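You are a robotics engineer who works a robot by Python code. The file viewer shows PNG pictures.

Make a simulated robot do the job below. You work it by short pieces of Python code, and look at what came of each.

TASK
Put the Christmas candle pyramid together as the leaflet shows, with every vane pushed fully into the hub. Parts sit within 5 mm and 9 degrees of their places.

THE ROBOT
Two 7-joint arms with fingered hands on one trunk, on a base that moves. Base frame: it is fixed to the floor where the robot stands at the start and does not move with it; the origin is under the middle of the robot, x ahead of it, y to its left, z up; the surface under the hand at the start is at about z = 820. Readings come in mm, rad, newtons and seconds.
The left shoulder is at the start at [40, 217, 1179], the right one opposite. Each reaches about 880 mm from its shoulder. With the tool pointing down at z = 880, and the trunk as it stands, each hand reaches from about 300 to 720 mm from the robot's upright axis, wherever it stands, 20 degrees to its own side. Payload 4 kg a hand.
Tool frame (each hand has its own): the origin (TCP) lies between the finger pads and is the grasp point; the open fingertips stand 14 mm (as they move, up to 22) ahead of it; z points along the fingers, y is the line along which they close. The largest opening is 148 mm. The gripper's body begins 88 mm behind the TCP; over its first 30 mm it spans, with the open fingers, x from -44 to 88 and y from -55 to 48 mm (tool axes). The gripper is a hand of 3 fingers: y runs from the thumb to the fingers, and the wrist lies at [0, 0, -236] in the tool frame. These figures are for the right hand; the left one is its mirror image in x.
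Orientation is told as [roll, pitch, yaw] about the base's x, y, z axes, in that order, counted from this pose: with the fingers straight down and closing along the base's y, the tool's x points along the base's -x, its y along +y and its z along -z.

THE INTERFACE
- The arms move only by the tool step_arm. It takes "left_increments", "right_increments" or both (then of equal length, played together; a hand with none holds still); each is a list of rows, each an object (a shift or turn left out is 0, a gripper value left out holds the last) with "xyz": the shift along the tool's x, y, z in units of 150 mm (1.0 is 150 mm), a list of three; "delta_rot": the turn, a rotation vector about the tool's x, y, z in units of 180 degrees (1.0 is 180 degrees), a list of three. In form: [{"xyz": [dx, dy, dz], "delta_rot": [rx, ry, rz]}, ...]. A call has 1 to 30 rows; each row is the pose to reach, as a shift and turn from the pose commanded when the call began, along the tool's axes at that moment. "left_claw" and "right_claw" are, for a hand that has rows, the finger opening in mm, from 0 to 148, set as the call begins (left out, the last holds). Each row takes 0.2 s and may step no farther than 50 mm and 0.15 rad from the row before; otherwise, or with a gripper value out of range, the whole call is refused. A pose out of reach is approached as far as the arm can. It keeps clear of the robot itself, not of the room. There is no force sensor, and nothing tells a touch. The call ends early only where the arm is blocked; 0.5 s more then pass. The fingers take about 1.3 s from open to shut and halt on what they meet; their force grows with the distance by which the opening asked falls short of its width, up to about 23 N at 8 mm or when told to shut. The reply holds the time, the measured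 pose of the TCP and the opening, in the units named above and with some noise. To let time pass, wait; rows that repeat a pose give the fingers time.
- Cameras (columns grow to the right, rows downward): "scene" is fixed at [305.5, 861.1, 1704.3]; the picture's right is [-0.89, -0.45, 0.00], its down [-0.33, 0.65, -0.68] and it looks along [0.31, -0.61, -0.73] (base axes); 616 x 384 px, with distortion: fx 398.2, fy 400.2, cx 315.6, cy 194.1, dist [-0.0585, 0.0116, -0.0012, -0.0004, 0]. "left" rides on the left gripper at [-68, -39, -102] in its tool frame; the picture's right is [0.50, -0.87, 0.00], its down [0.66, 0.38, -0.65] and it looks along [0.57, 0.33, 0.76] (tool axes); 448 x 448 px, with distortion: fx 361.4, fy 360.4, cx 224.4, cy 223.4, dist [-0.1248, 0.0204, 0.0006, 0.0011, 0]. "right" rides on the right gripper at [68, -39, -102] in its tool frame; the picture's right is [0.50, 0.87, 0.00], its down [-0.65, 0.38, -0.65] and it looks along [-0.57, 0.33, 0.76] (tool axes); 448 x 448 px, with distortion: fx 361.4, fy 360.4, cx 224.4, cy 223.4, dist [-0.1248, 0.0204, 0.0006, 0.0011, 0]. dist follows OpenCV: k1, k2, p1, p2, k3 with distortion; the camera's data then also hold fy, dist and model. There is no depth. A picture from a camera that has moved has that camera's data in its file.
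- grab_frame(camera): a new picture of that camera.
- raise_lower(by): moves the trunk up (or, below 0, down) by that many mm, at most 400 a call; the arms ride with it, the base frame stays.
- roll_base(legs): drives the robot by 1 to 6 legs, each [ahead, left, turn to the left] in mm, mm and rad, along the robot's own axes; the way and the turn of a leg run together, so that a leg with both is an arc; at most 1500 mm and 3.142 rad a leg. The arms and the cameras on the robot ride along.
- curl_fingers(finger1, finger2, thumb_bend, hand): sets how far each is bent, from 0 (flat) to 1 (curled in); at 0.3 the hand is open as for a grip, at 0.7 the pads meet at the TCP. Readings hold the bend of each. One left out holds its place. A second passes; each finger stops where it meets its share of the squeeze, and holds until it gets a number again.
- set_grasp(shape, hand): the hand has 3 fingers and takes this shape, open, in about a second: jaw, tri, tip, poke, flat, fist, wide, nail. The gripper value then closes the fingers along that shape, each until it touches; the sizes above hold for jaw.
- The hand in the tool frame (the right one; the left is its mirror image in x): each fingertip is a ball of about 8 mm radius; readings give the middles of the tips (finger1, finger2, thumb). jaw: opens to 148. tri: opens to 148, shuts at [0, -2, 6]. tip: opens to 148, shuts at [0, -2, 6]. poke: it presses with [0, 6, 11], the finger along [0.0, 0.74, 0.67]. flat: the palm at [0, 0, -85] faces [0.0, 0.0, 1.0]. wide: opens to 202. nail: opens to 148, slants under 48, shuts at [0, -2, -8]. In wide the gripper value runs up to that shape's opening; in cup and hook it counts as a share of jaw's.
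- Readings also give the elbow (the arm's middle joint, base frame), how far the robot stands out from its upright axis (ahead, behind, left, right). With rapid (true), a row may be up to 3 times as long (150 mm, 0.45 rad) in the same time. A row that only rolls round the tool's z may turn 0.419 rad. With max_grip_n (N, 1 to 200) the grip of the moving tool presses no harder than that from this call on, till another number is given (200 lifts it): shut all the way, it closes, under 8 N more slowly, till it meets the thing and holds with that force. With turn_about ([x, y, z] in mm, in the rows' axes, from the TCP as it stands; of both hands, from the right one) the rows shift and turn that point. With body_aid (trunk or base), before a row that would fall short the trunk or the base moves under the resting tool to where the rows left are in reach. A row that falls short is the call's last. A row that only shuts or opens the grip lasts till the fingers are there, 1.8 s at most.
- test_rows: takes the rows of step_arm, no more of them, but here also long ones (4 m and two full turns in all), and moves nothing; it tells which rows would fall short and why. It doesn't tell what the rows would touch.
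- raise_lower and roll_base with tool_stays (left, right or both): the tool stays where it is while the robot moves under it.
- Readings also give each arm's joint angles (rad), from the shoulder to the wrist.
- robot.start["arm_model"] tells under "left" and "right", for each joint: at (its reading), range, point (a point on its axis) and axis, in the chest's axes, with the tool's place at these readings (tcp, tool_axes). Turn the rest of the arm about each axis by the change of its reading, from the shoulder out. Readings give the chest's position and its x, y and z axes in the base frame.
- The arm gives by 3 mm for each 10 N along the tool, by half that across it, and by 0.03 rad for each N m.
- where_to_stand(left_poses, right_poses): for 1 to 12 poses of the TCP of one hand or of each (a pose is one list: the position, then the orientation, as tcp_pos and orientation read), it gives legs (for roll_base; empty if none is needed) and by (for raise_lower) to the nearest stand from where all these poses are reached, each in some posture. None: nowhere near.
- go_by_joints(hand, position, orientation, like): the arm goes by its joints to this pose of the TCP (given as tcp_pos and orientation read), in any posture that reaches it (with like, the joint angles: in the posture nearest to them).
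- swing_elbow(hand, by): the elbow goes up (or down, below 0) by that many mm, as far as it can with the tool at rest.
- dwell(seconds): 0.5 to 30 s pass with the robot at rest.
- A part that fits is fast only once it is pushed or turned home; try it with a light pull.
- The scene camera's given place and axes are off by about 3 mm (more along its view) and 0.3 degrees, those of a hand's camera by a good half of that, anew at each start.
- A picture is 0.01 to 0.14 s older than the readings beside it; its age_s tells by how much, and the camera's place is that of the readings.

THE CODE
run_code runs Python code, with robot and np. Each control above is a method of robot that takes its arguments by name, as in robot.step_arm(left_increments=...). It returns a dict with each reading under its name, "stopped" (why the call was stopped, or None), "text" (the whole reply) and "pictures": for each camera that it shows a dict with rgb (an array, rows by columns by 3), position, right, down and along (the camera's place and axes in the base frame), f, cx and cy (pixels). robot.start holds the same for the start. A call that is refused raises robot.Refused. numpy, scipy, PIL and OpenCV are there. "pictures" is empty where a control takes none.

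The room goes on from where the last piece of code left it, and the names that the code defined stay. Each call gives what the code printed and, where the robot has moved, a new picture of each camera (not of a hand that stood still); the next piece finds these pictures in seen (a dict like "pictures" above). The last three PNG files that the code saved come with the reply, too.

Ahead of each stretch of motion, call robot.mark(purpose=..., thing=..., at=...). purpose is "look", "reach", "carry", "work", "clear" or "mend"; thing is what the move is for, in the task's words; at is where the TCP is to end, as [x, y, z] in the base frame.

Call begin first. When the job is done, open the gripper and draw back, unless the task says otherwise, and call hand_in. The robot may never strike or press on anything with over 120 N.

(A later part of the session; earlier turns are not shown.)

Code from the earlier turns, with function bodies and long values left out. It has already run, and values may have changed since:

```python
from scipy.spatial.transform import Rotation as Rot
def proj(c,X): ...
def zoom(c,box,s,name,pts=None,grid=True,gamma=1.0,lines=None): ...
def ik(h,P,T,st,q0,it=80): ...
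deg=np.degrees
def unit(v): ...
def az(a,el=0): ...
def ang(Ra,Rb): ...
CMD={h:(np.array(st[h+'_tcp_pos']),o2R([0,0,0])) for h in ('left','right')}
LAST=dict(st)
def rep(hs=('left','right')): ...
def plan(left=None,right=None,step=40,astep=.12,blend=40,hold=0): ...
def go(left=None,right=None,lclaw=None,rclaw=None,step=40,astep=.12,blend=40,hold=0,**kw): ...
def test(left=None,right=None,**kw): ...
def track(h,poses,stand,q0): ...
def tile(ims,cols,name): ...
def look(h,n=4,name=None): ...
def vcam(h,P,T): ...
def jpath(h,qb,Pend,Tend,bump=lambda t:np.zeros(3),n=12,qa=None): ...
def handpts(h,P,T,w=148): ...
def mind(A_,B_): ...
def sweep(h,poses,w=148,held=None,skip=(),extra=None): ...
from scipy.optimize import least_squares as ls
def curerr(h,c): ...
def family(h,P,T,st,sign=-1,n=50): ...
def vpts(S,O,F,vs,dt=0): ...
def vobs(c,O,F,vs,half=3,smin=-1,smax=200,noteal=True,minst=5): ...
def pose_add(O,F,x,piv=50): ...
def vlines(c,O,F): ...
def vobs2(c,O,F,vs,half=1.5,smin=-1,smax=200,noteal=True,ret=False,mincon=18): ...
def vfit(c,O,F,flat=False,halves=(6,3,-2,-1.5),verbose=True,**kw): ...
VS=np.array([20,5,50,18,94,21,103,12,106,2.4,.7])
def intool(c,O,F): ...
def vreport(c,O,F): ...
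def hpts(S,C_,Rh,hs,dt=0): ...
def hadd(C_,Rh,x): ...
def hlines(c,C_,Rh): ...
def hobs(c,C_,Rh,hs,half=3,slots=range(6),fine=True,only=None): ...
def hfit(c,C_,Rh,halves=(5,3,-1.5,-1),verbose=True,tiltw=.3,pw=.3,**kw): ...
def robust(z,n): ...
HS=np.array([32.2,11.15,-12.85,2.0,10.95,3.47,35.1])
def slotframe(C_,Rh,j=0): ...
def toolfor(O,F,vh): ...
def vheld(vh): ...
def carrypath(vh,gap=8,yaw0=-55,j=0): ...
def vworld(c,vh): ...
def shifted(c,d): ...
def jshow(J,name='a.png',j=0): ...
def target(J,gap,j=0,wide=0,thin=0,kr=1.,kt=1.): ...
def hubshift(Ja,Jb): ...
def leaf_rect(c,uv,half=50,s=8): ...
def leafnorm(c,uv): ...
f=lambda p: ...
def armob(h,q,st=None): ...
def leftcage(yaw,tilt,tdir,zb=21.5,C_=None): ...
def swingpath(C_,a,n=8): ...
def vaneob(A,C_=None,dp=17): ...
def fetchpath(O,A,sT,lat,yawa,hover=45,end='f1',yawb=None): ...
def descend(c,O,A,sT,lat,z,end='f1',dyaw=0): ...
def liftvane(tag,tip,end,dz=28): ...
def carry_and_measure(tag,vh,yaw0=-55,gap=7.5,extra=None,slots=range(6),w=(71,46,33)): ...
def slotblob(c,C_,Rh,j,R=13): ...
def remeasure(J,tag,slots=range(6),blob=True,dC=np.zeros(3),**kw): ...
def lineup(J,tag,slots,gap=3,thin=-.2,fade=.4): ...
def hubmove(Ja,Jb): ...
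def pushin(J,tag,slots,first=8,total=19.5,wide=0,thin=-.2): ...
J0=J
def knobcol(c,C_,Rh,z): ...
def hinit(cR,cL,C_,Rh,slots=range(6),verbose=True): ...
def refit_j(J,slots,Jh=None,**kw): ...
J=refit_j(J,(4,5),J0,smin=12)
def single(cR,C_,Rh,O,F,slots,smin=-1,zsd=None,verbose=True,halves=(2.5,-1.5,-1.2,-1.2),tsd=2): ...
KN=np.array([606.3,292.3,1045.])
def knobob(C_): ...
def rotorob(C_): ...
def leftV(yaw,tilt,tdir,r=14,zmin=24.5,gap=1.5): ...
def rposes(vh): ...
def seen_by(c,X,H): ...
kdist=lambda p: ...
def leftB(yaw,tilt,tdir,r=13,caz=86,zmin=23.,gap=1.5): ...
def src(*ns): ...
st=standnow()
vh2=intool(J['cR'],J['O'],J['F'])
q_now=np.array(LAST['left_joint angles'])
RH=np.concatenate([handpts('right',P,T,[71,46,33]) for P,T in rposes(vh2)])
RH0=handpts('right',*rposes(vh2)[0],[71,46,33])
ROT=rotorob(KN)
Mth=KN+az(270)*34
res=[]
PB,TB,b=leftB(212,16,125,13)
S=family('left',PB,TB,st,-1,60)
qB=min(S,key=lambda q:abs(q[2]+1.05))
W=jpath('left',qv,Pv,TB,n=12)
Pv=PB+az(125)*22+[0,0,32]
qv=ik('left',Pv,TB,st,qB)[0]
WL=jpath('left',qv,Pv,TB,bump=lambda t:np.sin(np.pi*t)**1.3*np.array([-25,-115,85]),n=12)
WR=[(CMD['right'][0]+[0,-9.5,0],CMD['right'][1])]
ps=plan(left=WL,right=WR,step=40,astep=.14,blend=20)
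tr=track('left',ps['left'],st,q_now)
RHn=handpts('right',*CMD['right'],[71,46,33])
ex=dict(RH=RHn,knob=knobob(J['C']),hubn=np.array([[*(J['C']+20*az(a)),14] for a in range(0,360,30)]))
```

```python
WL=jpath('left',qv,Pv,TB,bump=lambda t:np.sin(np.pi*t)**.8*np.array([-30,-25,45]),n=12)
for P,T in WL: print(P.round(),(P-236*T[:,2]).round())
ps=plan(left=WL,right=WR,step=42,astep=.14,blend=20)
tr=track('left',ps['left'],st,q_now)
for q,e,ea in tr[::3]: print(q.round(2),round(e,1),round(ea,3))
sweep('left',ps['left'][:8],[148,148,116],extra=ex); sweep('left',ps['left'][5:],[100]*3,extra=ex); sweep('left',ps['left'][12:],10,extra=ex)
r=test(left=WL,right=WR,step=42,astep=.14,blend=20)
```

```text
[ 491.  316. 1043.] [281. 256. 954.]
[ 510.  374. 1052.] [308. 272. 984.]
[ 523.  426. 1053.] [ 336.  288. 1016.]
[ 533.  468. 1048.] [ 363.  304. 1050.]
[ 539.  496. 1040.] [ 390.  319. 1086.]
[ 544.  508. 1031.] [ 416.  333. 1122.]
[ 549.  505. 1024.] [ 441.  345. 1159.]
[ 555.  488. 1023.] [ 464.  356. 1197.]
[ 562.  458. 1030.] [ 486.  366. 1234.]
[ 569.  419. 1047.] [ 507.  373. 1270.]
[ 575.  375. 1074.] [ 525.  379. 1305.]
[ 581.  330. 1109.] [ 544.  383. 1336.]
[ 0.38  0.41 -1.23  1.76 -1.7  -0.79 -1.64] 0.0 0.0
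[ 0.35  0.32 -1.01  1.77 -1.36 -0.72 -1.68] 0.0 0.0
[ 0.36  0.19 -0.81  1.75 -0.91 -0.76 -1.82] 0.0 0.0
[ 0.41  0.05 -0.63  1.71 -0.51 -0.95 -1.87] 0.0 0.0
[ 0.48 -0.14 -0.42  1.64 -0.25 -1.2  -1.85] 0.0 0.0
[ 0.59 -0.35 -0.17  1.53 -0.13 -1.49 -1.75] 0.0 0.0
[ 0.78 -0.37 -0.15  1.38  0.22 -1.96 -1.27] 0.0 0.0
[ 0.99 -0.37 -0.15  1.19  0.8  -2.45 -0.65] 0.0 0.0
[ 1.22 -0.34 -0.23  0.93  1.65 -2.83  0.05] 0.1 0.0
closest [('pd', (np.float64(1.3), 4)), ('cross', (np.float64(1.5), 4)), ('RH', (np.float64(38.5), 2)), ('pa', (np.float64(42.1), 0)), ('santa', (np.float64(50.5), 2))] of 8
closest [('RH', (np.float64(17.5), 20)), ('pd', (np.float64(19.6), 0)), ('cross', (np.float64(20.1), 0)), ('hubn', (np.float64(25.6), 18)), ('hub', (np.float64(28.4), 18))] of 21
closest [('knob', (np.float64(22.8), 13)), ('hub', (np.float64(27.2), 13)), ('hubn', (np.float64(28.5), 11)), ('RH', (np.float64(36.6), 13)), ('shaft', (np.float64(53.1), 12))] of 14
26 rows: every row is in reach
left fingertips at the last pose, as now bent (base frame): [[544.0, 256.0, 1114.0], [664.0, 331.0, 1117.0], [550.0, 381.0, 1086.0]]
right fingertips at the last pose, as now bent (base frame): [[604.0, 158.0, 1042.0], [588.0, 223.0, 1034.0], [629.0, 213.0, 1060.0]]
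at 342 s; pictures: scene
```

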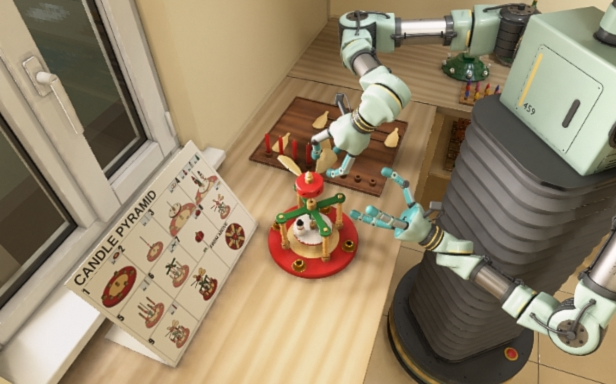

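```python
WL=jpath('left',qv,Pv,TB,bump=lambda t:np.sin(np.pi*t)**.8*np.array([-25,-25,45])+np.sin(np.pi*min(1,t/.6))**.7*np.array([-30,0,5]),n=12)
ps=plan(left=WL,step=42,astep=.14,blend=20)
sweep('left',ps['left'][:16],[148,148,116],extra=ex); sweep('left',ps['left'][12:],[100]*3,extra=ex)
r=test(left=WL,step=42,astep=.14,blend=20)
if 'every row' in r['text']:
    robot.mark(purpose='mend',thing='vane',at=WR[0][0].tolist())
    go(right=WR,step=3.5)
    Jr=remeasure(J,109,[1,2,3,4,5],smin=10,dC=np.array([0,-8.,0])); jshow(Jr); print(hubmove(J0,Jr))
```

```text
closest [('pd', (np.float64(14.6), 4)), ('cross', (np.float64(14.7), 4)), ('pa', (np.float64(43.8), 0)), ('RH', (np.float64(51.0), 2)), ('santa', (np.float64(59.2), 1))] of 16
closest [('RH', (np.float64(17.5), 13)), ('hubn', (np.float64(24.6), 11)), ('hub', (np.float64(27.4), 11)), ('knob', (np.float64(38.8), 13)), ('shaft', (np.float64(50.5), 11))] of 14
26 rows: every row is in reach
left fingertips at the last pose, as now bent (base frame): [[544.0, 256.0, 1114.0], [664.0, 331.0, 1117.0], [550.0, 381.0, 1086.0]]
blobs [(1, 4), (1, 5)] [(33, np.float64(181.0)), (22, np.float64(181.5))] [ 0.6  0.1 -0.  -0.1  0.   2.8  0.2  0.  -0. ] [-0.1 -0.   0.1  0.  -0.1  0.2]
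n [80, 76, 83, 77] slot pts [np.int64(16), np.int64(36)] rms [np.float64(0.53), np.float64(0.52), np.float64(0.32), np.float64(0.36)] dl [ 1.  -0.2 -1.6]
hub [ 607.5  295.2 1046.5] az 274.7 tilt [3.2 2.1]
tip in slot [gap,wide,thin] [-8.97  0.28 -0.5 ] +- [0.17 0.1  0.14] [roll,pitch,yaw] [ 0.2 -0.5 -5. ] +- [0.3 0.2 0.2]
tip in tool [-63.08 -21.87  10.16] axis az 21.02 pitch(tip down +) 1.81 roll 1.13
t 343.4
[-0.76  2.77 -0.09]
at 343 s; pictures: scene, right, a.png
```

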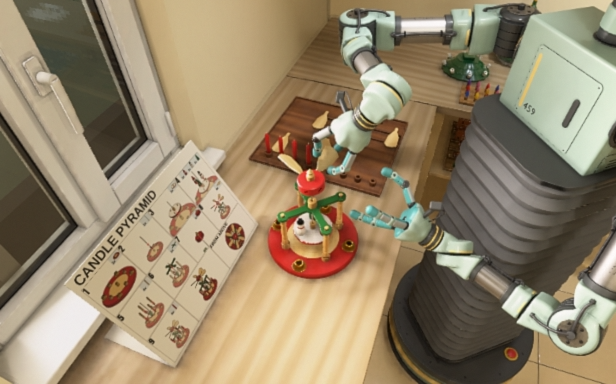

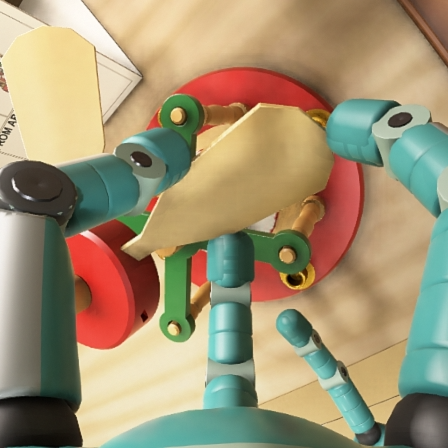

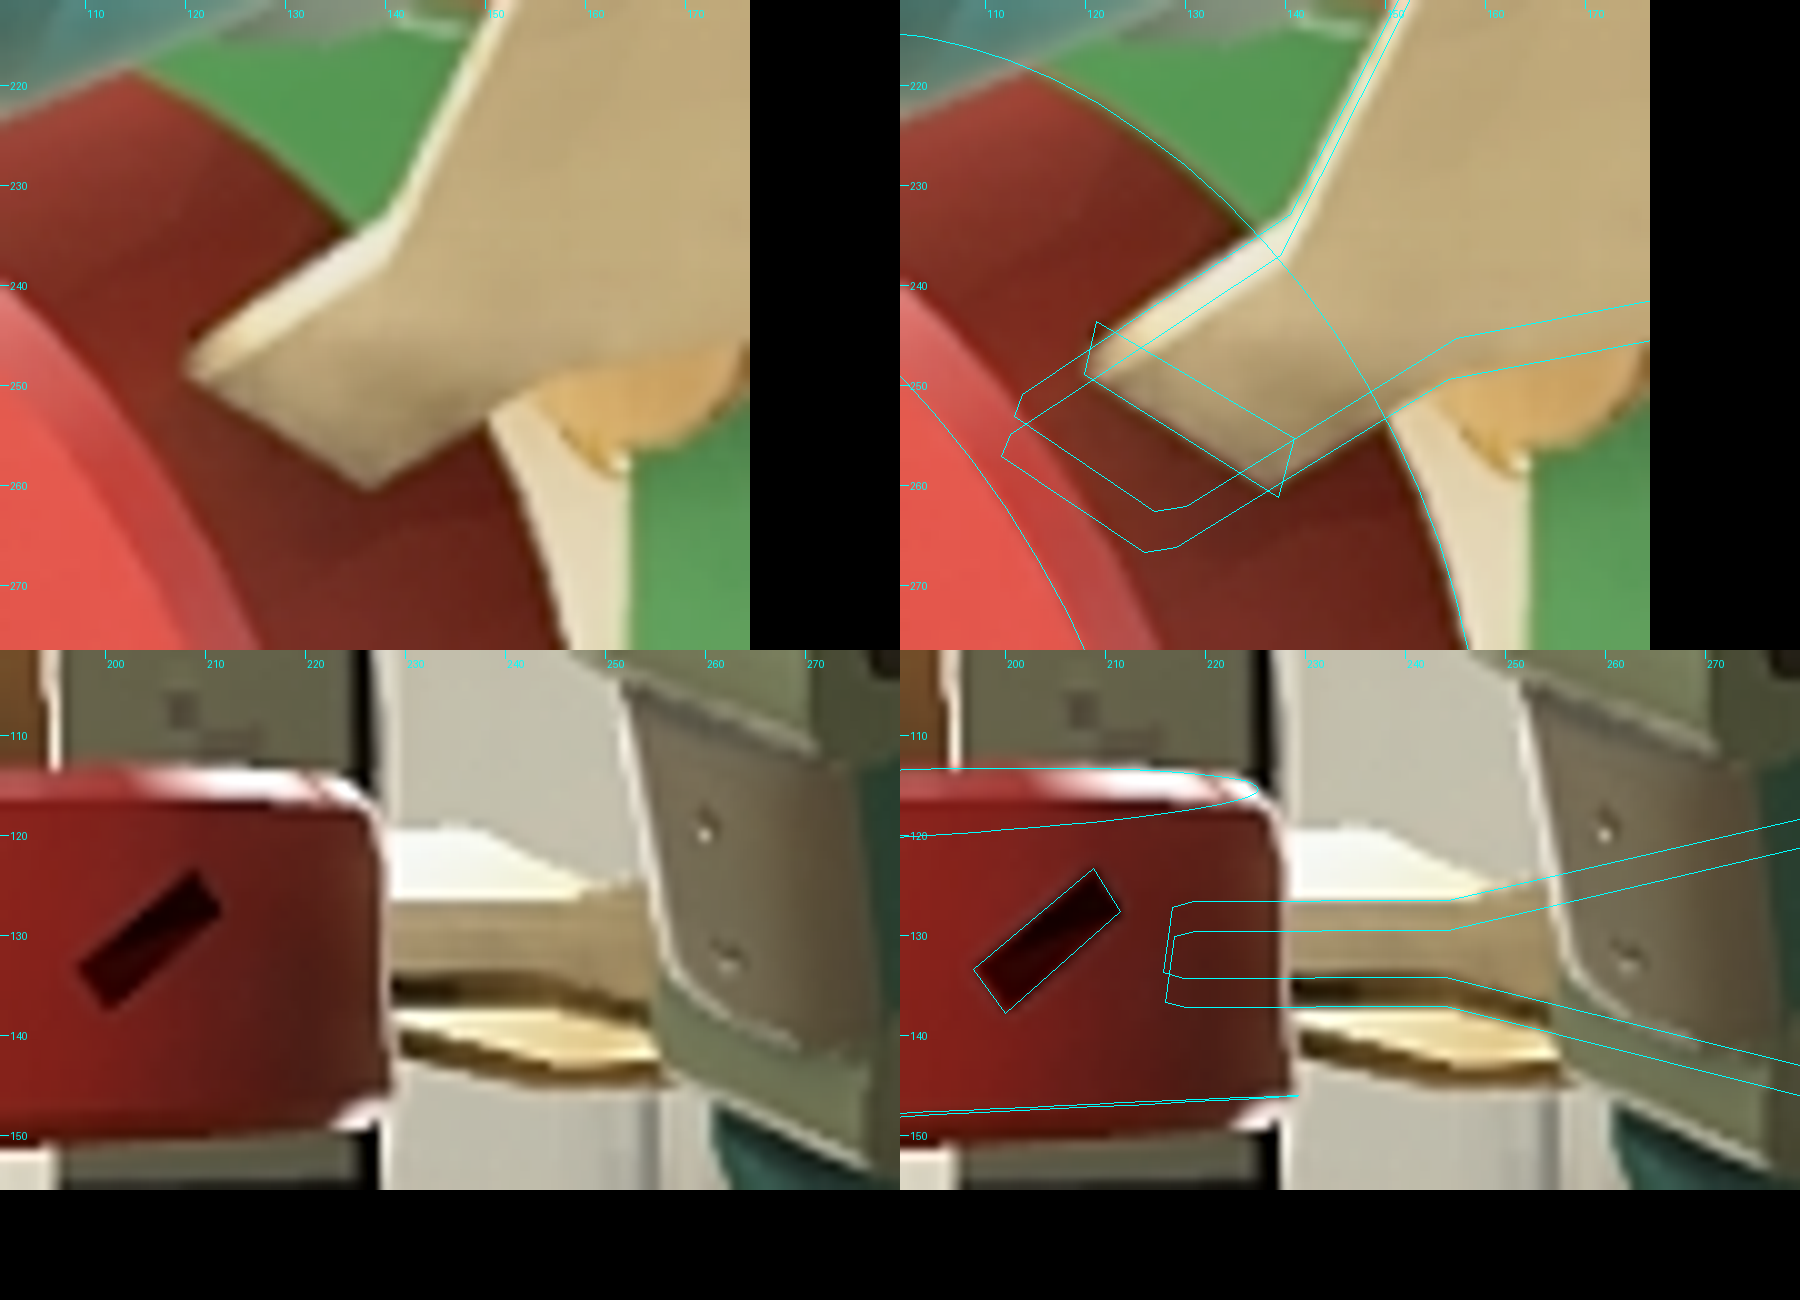

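```python
robot.mark(purpose='reach',thing='hub',at=PB.tolist())
r=go(left=WL,step=42,astep=.14,blend=20,lclaw=10,max_grip_n=15)
rep(); print(LAST['left_fingertips'],LAST['right_fingertips'])
cl=look('left',3,'L110'); cr=look('right',3,'R110'); print(cl['P'],CMD['left'][0])
kn=[Jr['C']+Jr['Rh']@[0,0,z] for z in(24,34,43)]
zoom(cl,(0,0,448,448),3,'a.png',lines=hlines(cl,Jr['C'],Jr['Rh'])+vlines(cl,Jr['O'],Jr['F']),pts=proj(cl,np.array(kn)))
```

```text
left tcp [ 582.2  328.7 1112. ] err [ 0.92 -1.29  2.94] rot err [0.05 0.13 0.18] w 10.1 q [1.335, -0.152, -0.723, 0.951, 1.957, -2.438, 0.012]
right tcp [ 607.8  204.7 1052.9] err [ 0.41  0.17 -0.26] rot err [-0.    0.1  -0.22] w 47.2 q [1.47, 0.564, -1.546, 2.059, 1.967, -2.438, -0.367]
t 352.3 base [112.7, -26.7, 0.798] chest [118.1, -23.6, 1287.5]
[[-11.3, 6.2, 5.9], [11.1, 5.8, 6.4], [0.8, -12.8, 5.9]] [[40.0, 23.7, 6.6], [-26.6, 16.8, 6.6], [-0.8, -23.8, 5.3]]
[ 581.76  326.74 1112.43] [ 581.28  329.99 1109.06]
at 352 s; pictures: scene, left, a.png
```

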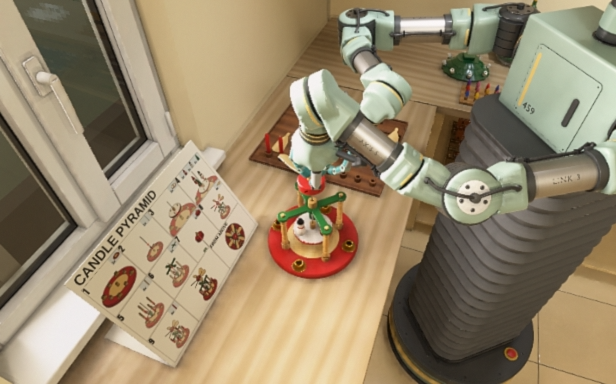

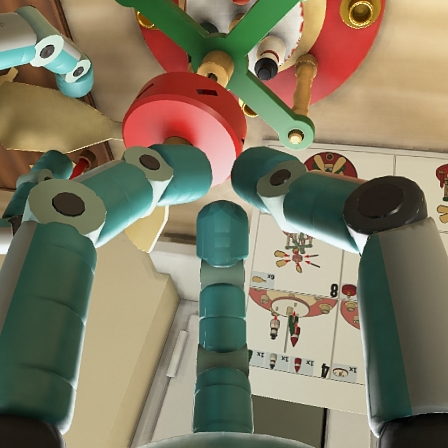

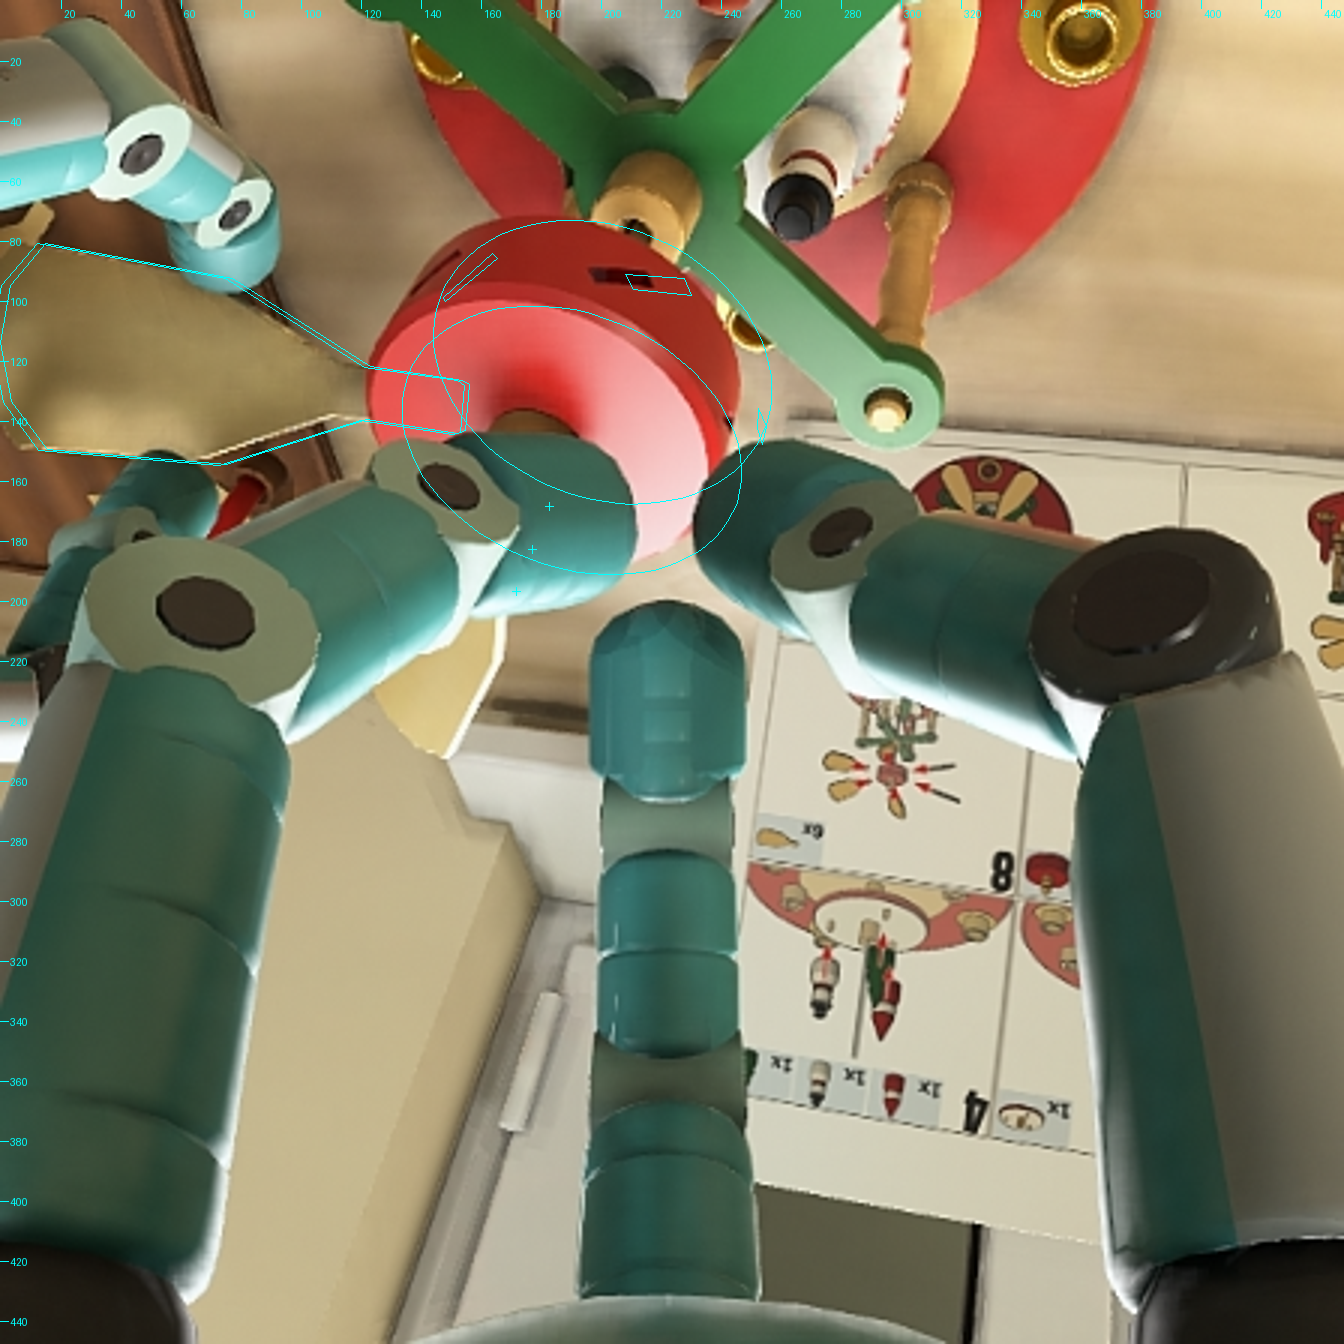

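```python
def hinit2(cR,cL,C_,Rh,slots=range(6),dl=np.zeros(3),verbose=True,R=13,sd=(2,3,2),dsd=2.):
    obs=[]
    for i,c in enumerate((cR,shifted(cL,dl))):
        for j in slots:
            u=Rh@az(60*j)
            if u@unit(c['position']-C_-u*HS[0])>.3:
                p=slotblob(c,C_,Rh,j,R)
                if p is not None: obs.append((i,j,p))
    def f(x):
        Cn,Rn=hadd(C_,Rh,x[:6])
        return np.r_[np.array([(proj((cR,cL)[i],hpts(np.array([(10+e,60*j,0) for e in range(4)]),Cn,Rn,HS)+i*(dl+x[6:9])).mean(0)-p)/.4 for i,j,p in obs]).ravel(),x[:3]/sd,x[3:6]/[2,2,6],x[6:9]/dsd]
    s=ls(f,np.zeros(9))
    if verbose: print('blobs',[(i,j) for i,j,p in obs],s.x.round(1),(s.fun[:2*len(obs)]*.4).round(1))
    return (*hadd(C_,Rh,s.x[:6]),dl+s.x[6:9])
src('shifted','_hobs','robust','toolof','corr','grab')
CL,RL=hfit(cl,Jr['C']+[0,-5,0],Jr['Rh'],halves=(5,4,3,-1.5,-1),slots=[1,2,3,4,5])
CRr,RRr=hfit(cr,Jr['C'],Jr['Rh'],halves=(4,3,-1.5,-1),slots=[1,2,3,4,5])
zoom(cl,(90,50,270,200),8,'a.png',lines=hlines(cl,CL,RL))
zoom(cr,(40,180,220,360),6,'b.png',lines=hlines(cr,CRr,RRr))
```

```text
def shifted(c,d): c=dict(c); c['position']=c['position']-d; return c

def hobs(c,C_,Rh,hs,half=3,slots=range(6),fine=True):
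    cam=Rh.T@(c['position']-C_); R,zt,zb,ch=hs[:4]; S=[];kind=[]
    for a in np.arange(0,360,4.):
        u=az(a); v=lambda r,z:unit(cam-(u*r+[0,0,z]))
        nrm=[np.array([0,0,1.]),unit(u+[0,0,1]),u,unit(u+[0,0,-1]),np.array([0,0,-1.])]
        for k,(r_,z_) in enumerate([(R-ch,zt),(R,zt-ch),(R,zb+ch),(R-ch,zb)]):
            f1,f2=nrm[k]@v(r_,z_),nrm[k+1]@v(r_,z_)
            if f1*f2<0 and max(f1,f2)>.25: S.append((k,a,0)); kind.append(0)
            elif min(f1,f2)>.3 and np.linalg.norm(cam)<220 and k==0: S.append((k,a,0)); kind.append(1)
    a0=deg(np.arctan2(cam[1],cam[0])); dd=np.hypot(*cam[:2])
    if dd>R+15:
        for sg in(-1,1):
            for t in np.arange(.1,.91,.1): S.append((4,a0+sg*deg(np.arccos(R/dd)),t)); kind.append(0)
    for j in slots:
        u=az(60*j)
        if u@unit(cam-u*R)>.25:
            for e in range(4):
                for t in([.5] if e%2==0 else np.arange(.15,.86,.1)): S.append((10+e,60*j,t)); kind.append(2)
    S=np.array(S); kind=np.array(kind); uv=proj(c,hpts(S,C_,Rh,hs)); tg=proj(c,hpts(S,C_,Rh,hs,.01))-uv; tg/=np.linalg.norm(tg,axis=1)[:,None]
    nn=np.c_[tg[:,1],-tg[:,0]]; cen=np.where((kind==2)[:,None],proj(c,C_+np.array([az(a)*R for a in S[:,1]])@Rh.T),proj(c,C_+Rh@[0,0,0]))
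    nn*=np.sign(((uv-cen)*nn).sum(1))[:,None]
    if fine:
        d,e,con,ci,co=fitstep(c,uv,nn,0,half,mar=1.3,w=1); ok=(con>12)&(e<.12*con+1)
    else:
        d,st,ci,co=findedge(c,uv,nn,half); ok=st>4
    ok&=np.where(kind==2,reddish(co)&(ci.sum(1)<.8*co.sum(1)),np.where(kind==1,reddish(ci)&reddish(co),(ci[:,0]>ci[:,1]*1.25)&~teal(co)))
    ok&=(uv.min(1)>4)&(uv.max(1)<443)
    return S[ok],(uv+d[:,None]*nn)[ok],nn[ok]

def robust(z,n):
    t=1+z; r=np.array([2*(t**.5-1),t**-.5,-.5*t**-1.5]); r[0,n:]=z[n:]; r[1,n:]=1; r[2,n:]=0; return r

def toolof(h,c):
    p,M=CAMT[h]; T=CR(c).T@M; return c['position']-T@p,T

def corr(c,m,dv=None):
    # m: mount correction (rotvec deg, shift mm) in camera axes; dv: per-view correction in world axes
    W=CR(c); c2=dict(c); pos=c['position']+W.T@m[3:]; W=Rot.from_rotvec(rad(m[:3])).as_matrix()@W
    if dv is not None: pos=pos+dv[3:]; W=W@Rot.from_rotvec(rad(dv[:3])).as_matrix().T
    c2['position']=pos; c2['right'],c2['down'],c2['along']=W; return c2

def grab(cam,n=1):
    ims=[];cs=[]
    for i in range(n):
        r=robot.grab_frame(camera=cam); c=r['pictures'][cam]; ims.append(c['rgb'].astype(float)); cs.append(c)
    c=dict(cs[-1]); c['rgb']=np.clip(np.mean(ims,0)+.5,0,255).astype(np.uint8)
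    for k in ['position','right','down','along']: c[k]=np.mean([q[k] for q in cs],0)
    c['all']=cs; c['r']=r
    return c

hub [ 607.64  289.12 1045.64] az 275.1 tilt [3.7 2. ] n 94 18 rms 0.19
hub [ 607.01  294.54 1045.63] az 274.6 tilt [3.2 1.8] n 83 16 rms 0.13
at 352 s; pictures: a.png, b.png
```

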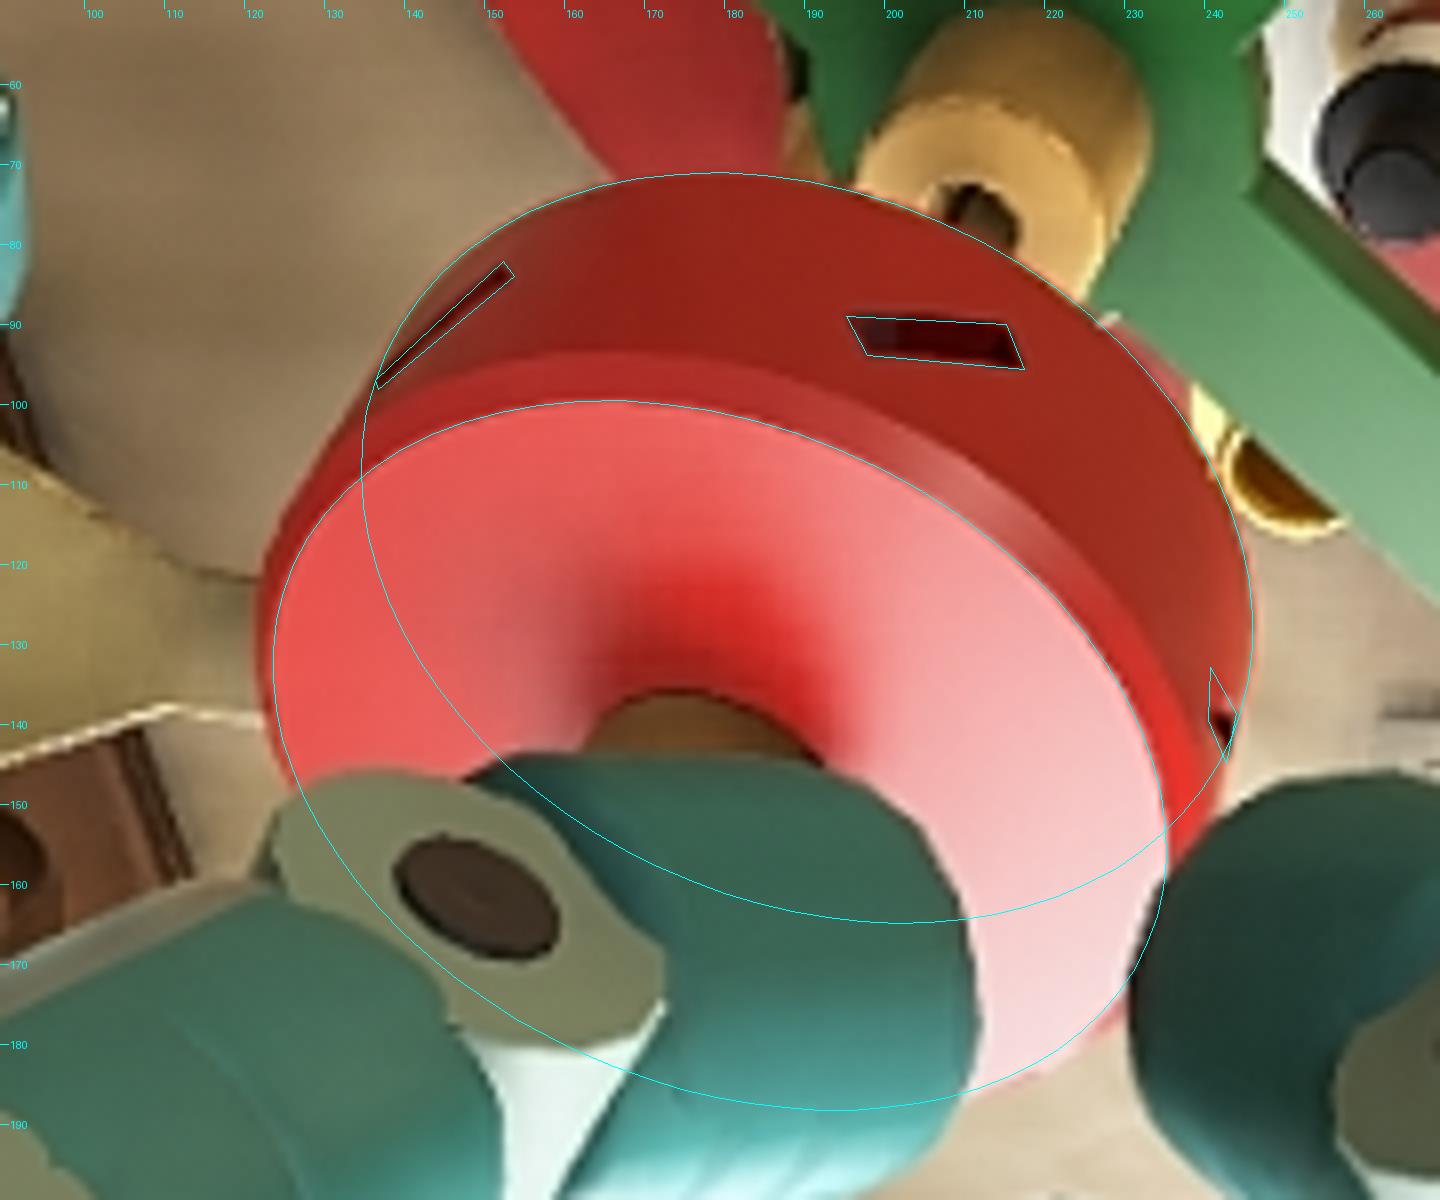

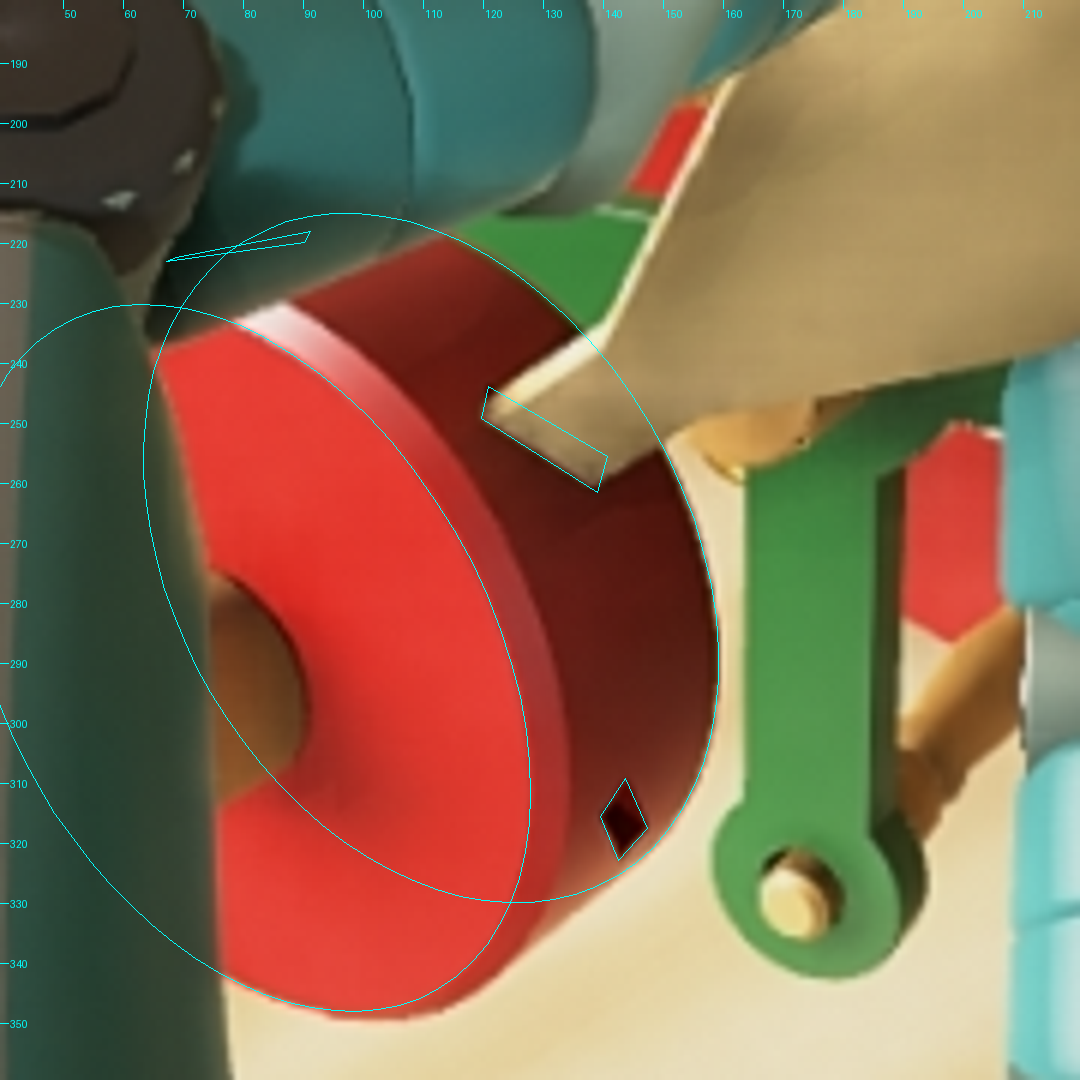

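```python
def ballgaps(c,C_,Rh,tips=None):
    tips=np.array(LAST['left_fingertips'] if tips is None else tips); out=[]
    for t in tips:
        p=Rh.T@(c['P']+c['T']@t-C_); out.append((round(deg(np.arctan2(*(Rh@p)[[1,0]]))),p[2].round(1),round(kdist(KN+p),1)))
    return out
dLR=CL-CRr; print(dLR)
K0=np.array([608.5,292.5,1045.6])
Pb,Tb,b=leftB(212,16,125,13,caz=84,gap=1.0); Pb=Pb-KN+K0+dLR     # in the left camera's frame
er=curerr('left',cl); print(er,Pb)
Pc=Pb+(CMD['left'][0]-cl['P'])+.4*er
P1=Pc+[-1,5.5,1.5]
robot.mark(purpose='reach',thing='hub',at=Pc.tolist())
go(left=[(P1+[-3,4,8],Tb,14),(P1,Tb,5)],blend=3)
cl=look('left',3,'L111'); cr=look('right',3,'R111'); rep(); print(cl['P'],Pb)
CL1,RL1=hfit(cl,CL,RL,halves=(5,4,3,-1.5,-1),slots=[1,2,3,4,5]); CR1,RR1=hfit(cr,CRr,RRr,halves=(4,3,-1.5,-1),slots=[1,2,3,4,5])
print(ballgaps(cl,CL1,RL1))
def ballring(c,t,r=9.3):
    X=c['P']+c['T']@np.array(t); d=unit(X-c['position']); a=unit(np.cross(d,[0,0,1])); b=np.cross(d,a)
    return proj(c,np.array([X+r*(a*np.cos(u)+b*np.sin(u)) for u in np.linspace(0,2*np.pi,40)]))
zoom(cl,(0,20,300,260),5,'a.png',lines=hlines(cl,CL1,RL1)+[ballring(cl,t) for t in LAST['left_fingertips']])
```

```text
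[ 0.63 -5.42  0.01]
[ 0.7  -2.27  3.16] [ 597.34  306.14 1077.67]
left tcp [ 597.7  311.1 1077.5] err [ 1.56 -2.88  0.44] rot err [-0.05  0.07  0.18] w 10.1 q [1.285, -0.204, -0.714, 0.899, 1.806, -2.335, -0.093]
right tcp [ 607.9  204.7 1052.9] err [ 0.51  0.17 -0.26] rot err [ 0.09  0.01 -0.14] w 47.2 q [1.47, 0.564, -1.546, 2.059, 1.969, -2.438, -0.367]
t 353.8 base [112.7, -26.7, 0.798] chest [118.2, -23.6, 1287.5]
[ 596.86  311.9  1077.77] [ 597.34  306.14 1077.67]
hub [ 607.98  291.39 1044.86] az 275.3 tilt [3.6 1.7] n 84 18 rms 0.15
hub [ 607.04  294.72 1045.6 ] az 274.8 tilt [3.3 1.7] n 79 17 rms 0.15
[(154, np.float64(27.9), np.float64(1.9)), (84, np.float64(29.2), np.float64(2.0)), (118, np.float64(23.6), np.float64(15.6))]
at 354 s; pictures: scene, left, a.png
```

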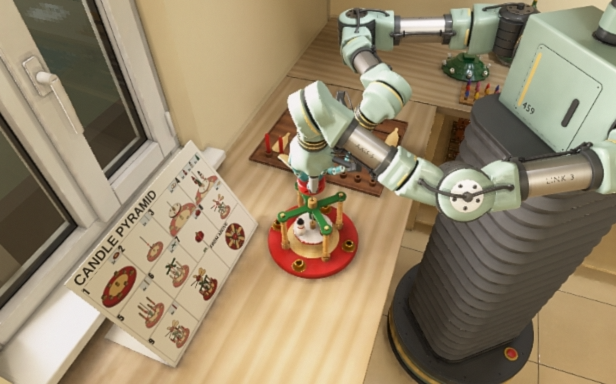

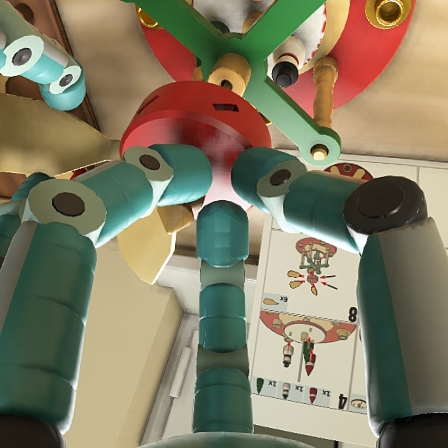

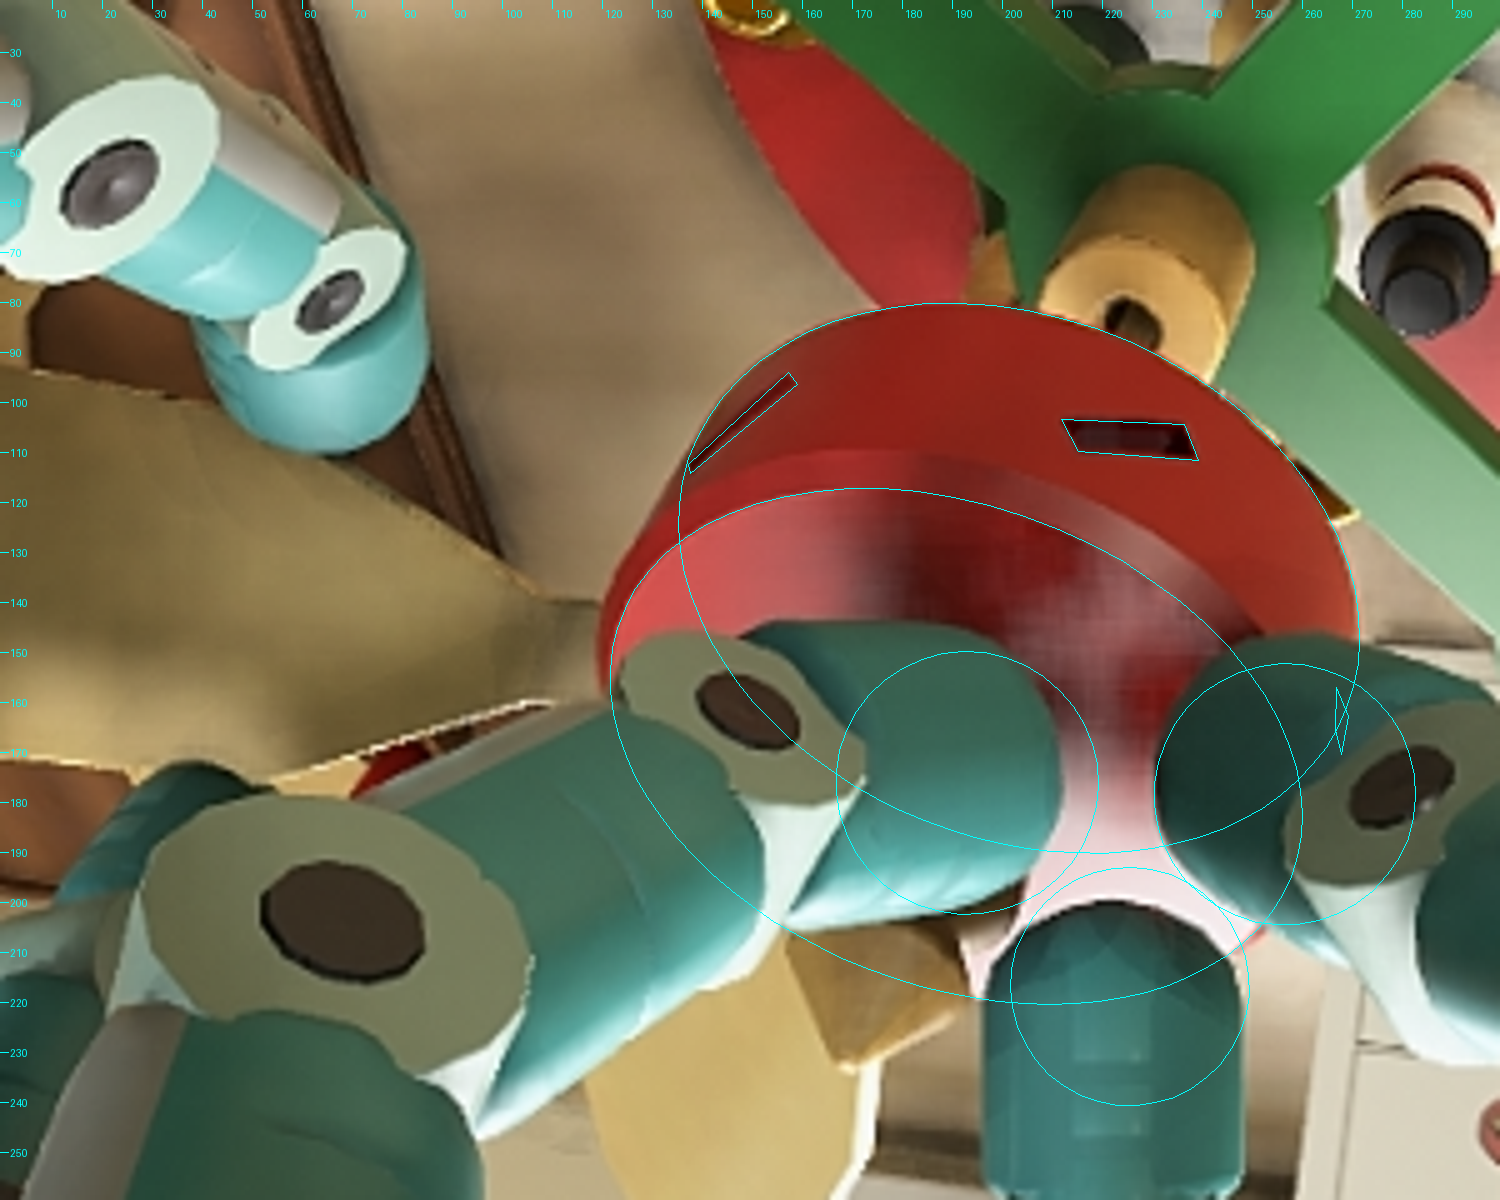

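```python
def remeasure2(J,tag,slots=range(6),dC=np.zeros(3),smin=-1,blob=True,show=True):
    cR=look('right',3,'R%s'%tag); cL=look('left',3,'L%s'%tag)
    O,F=vworld(cR,intool(J['cR'],J['O'],J['F']))
    try: O,F=vfit(cR,O,F,halves=(4,2.5,-1.5),verbose=False,smin=smin)
    except Exception as e: print(e)
    C1,R1,dl=J['C']+dC,J['Rh'],J['dl']
    if blob: C1,R1,dl=hinit2(cR,cL,C1,R1,slots,dl,dsd=1.)
    Jn=joint2(cR,cL,C1,R1,O,F,dl,slots=slots,smin=smin); print('balls',ballgaps(shiftP(cL,Jn['dl']),Jn['C'],Jn['Rh']),'t',LAST['time'])
    if show: jshow2(Jn)
    return Jn
def shiftP(c,d): c=shifted(c,d); c['P']=c['P']-d; return c
def joint2(cR,cL,C_,Rh,O,F,dl,halves=(3.5,2.5,-1.5,-1.2,-1.2),slots=range(6),j=0,smin=-1,verbose=True):
    C0,Rh0,O0,F0,d0=C_.copy(),Rh.copy(),O.copy(),F.copy(),np.array(dl,float); dl=d0.copy()
    for hf in halves:
        cl_=shifted(cL,dl); vo=(lambda c:vobs(c,O,F,VS,hf,smin=smin)) if hf>0 else (lambda c:vobs2(c,O,F,VS,-hf,smin=smin))
        ob=[vo(cR),vo(cl_),hobs(cR,C_,Rh,HS,abs(hf),slots,hf<0),hobs(cl_,C_,Rh,HS,abs(hf),slots,hf<0)]; k=1 if hf<0 else 3
        n=sum(len(o[0]) for o in ob)
        def f(x):
            Cn,Rn=hadd(C_,Rh,x[:6]); On,Fn=pose_add(O,F,x[6:12]); d=dl+x[12:15]; r=[]
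            for i,(S,p,nn) in enumerate(ob):
                if len(S)==0: continue
                X=vpts(S,On,Fn,VS) if i<2 else hpts(S,Cn,Rn,HS)
                sg=np.where(((X-On)@Fn[:,0]>25),.5*(1+i),.3) if i<2 else np.where(S[:,0]>=10,.25,.45)
                r.append((((proj(cL,X+d) if i%2 else proj(cR,X))-p)*nn).sum(1)/sg)
            return np.r_[np.concatenate(r),(Cn-C0)/2*k,deg(Rot.from_matrix(Rn@Rh0.T).as_rotvec())/[2,2,5]*k,(On-O0)/4*k,deg(Rot.from_matrix(Fn@F0.T).as_rotvec())/3*k,(d-d0)/2*k]
        s=ls(f,np.zeros(15),loss=lambda z:robust(z,n)); C_,Rh=hadd(C_,Rh,s.x[:6]); O,F=pose_add(O,F,s.x[6:12]); dl=dl+s.x[12:15]
    def rel(x):
        M,Fs=slotframe(*hadd(C_,Rh,x[:6]),j); On,Fn=pose_add(O,F,x[6:12]); return np.r_[Fs.T@(On-M),deg(Rot.from_matrix(Fs.T@Fn).as_rotvec())]
    e=rel(np.zeros(15)); Jm=np.array([(rel(v*.01)-e)/.01 for v in np.eye(15)]).T; sd=np.sqrt(np.diag(Jm@np.linalg.inv(s.jac.T@s.jac)@Jm.T))
    if verbose:
        i0=np.cumsum([0]+[len(o[0]) for o in ob])
        print('n',[len(o[0]) for o in ob],'slot pts',[int((o[0][:,0]>=10).sum()) for o in ob[2:]],'rms',[float(np.sqrt(np.mean(s.fun[a:b]**2)).round(2)) if b>a else None for a,b in zip(i0[:-1],i0[1:])],'dl',dl.round(1))
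        print('hub',C_.round(1),'az',(deg(np.arctan2(Rh[1,0],Rh[0,0]))%360).round(1),'tilt',deg(Rh[:2,2]).round(1),'vane az',(deg(np.arctan2(F[1,0],F[0,0]))%360).round(1),'line offset',np.cross(F[:,0],O-C_)[2].round(1))
        print('tip in slot [gap,wide,thin]',e[:3].round(2),'+-',sd[:3].round(2),'[roll,pitch,yaw]',e[3:].round(1),'+-',sd[3:].round(1)); vreport(cR,O,F)
    return dict(C=C_,Rh=Rh,O=O,F=F,dl=dl,e=e,ob=ob,cR=cR,cL=cL)
def jshow2(J,name='a.png',j=0):
    cR,cl_=J['cR'],shifted(J['cL'],J['dl']); M,Fs=slotframe(J['C'],J['Rh'],j); u=proj(cR,M).astype(int); w=proj(cl_,M).astype(int)
    bR=(u[0]-40,u[1]-45,u[0]+60,u[1]+45); bL=(w[0]-60,w[1]-55,w[0]+50,w[1]+35)
    tile([zoom(cR,bR,8,None,gamma=.75),zoom(cR,bR,8,None,gamma=.75,lines=vlines(cR,J['O'],J['F'])+hlines(cR,J['C'],J['Rh'])),zoom(cl_,bL,8,None,gamma=.8),zoom(cl_,bL,8,None,gamma=.8,lines=vlines(cl_,J['O'],J['F'])+hlines(cl_,J['C'],J['Rh']))],2,name)
S15=[1,2,3,4,5]
Ja=joint2(cr,cl,CR1,RR1,Jr['O'],Jr['F'],CL1-CR1,slots=S15,smin=11)
PR,TR=CMD['right']; PL,TL=CMD['left']
robot.mark(purpose='work',thing='vane',at=(PR+[-1.5,12,-1]).tolist())
go(left=[(PL+[.5,-4.5,0],TL,1.5)],right=[(PR+[-1.5,6,-.6],TR,1.6)])
Jb=remeasure2(Ja,112,S15,smin=17); rep()
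```

```text
n [86, 42, 78, 97] slot pts [16, 30] rms [0.62, 0.74, 0.43, 0.44] dl [ 1.1 -3.7 -0.5]
hub [ 606.9  295.  1045.2] az 275.2 tilt [3.7 1.8] vane az 270.2 line offset 2.5
tip in slot [gap,wide,thin] [-8.59  0.26 -0.35] +- [0.11 0.09 0.14] [roll,pitch,yaw] [ 0.8 -1.  -5.3] +- [0.3 0.2 0.1]
tip in tool [-63.17 -21.8   10.15] axis az 20.98 pitch(tip down +) 1.76 roll 1.26
blobs [(0, 5), (1, 4)] [ 0.1 -0.8  0.2  0.3  0.1 -2.7  0.2  0.   0.1] [-0. -0. -0. -0.]
n [68, 37, 73, 91] slot pts [11, 32] rms [0.62, 0.61, 0.4, 0.46] dl [ 1.2 -4.5 -0.4]
hub [ 606.9  295.  1045.8] az 272.1 tilt [ 3.2 -1.4] vane az 270.0 line offset 0.8
tip in slot [gap,wide,thin] [-14.19  -0.16  -0.46] +- [0.12 0.13 0.18] [roll,pitch,yaw] [ 0.3 -2.5 -1. ] +- [0.3 0.3 0.1]
tip in tool [-63.07 -21.48  11.05] axis az 20.84 pitch(tip down +) 2.29 roll 1.44
balls [(165, np.float64(27.9), np.float64(0.1)), (79, np.float64(28.3), np.float64(-0.4)), (120, np.float64(22.3), np.float64(12.7))] t 355.8
left tcp [ 599.1  307.5 1078.6] err [ 2.46 -1.98  1.54] rot err [-0.05  0.07  0.18] w 10.1 q [1.283, -0.209, -0.717, 0.906, 1.808, -2.337, -0.082]
right tcp [ 606.1  207.7 1051.9] err [ 0.21 -2.83 -0.66] rot err [-0.09  0.   -0.27] w 47.0 q [1.471, 0.546, -1.548, 2.044, 1.967, -2.435, -0.368]
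t 355.8 base [112.7, -26.7, 0.798] chest [118.3, -23.5, 1287.5]
at 356 s; pictures: scene, right, left, a.png
```

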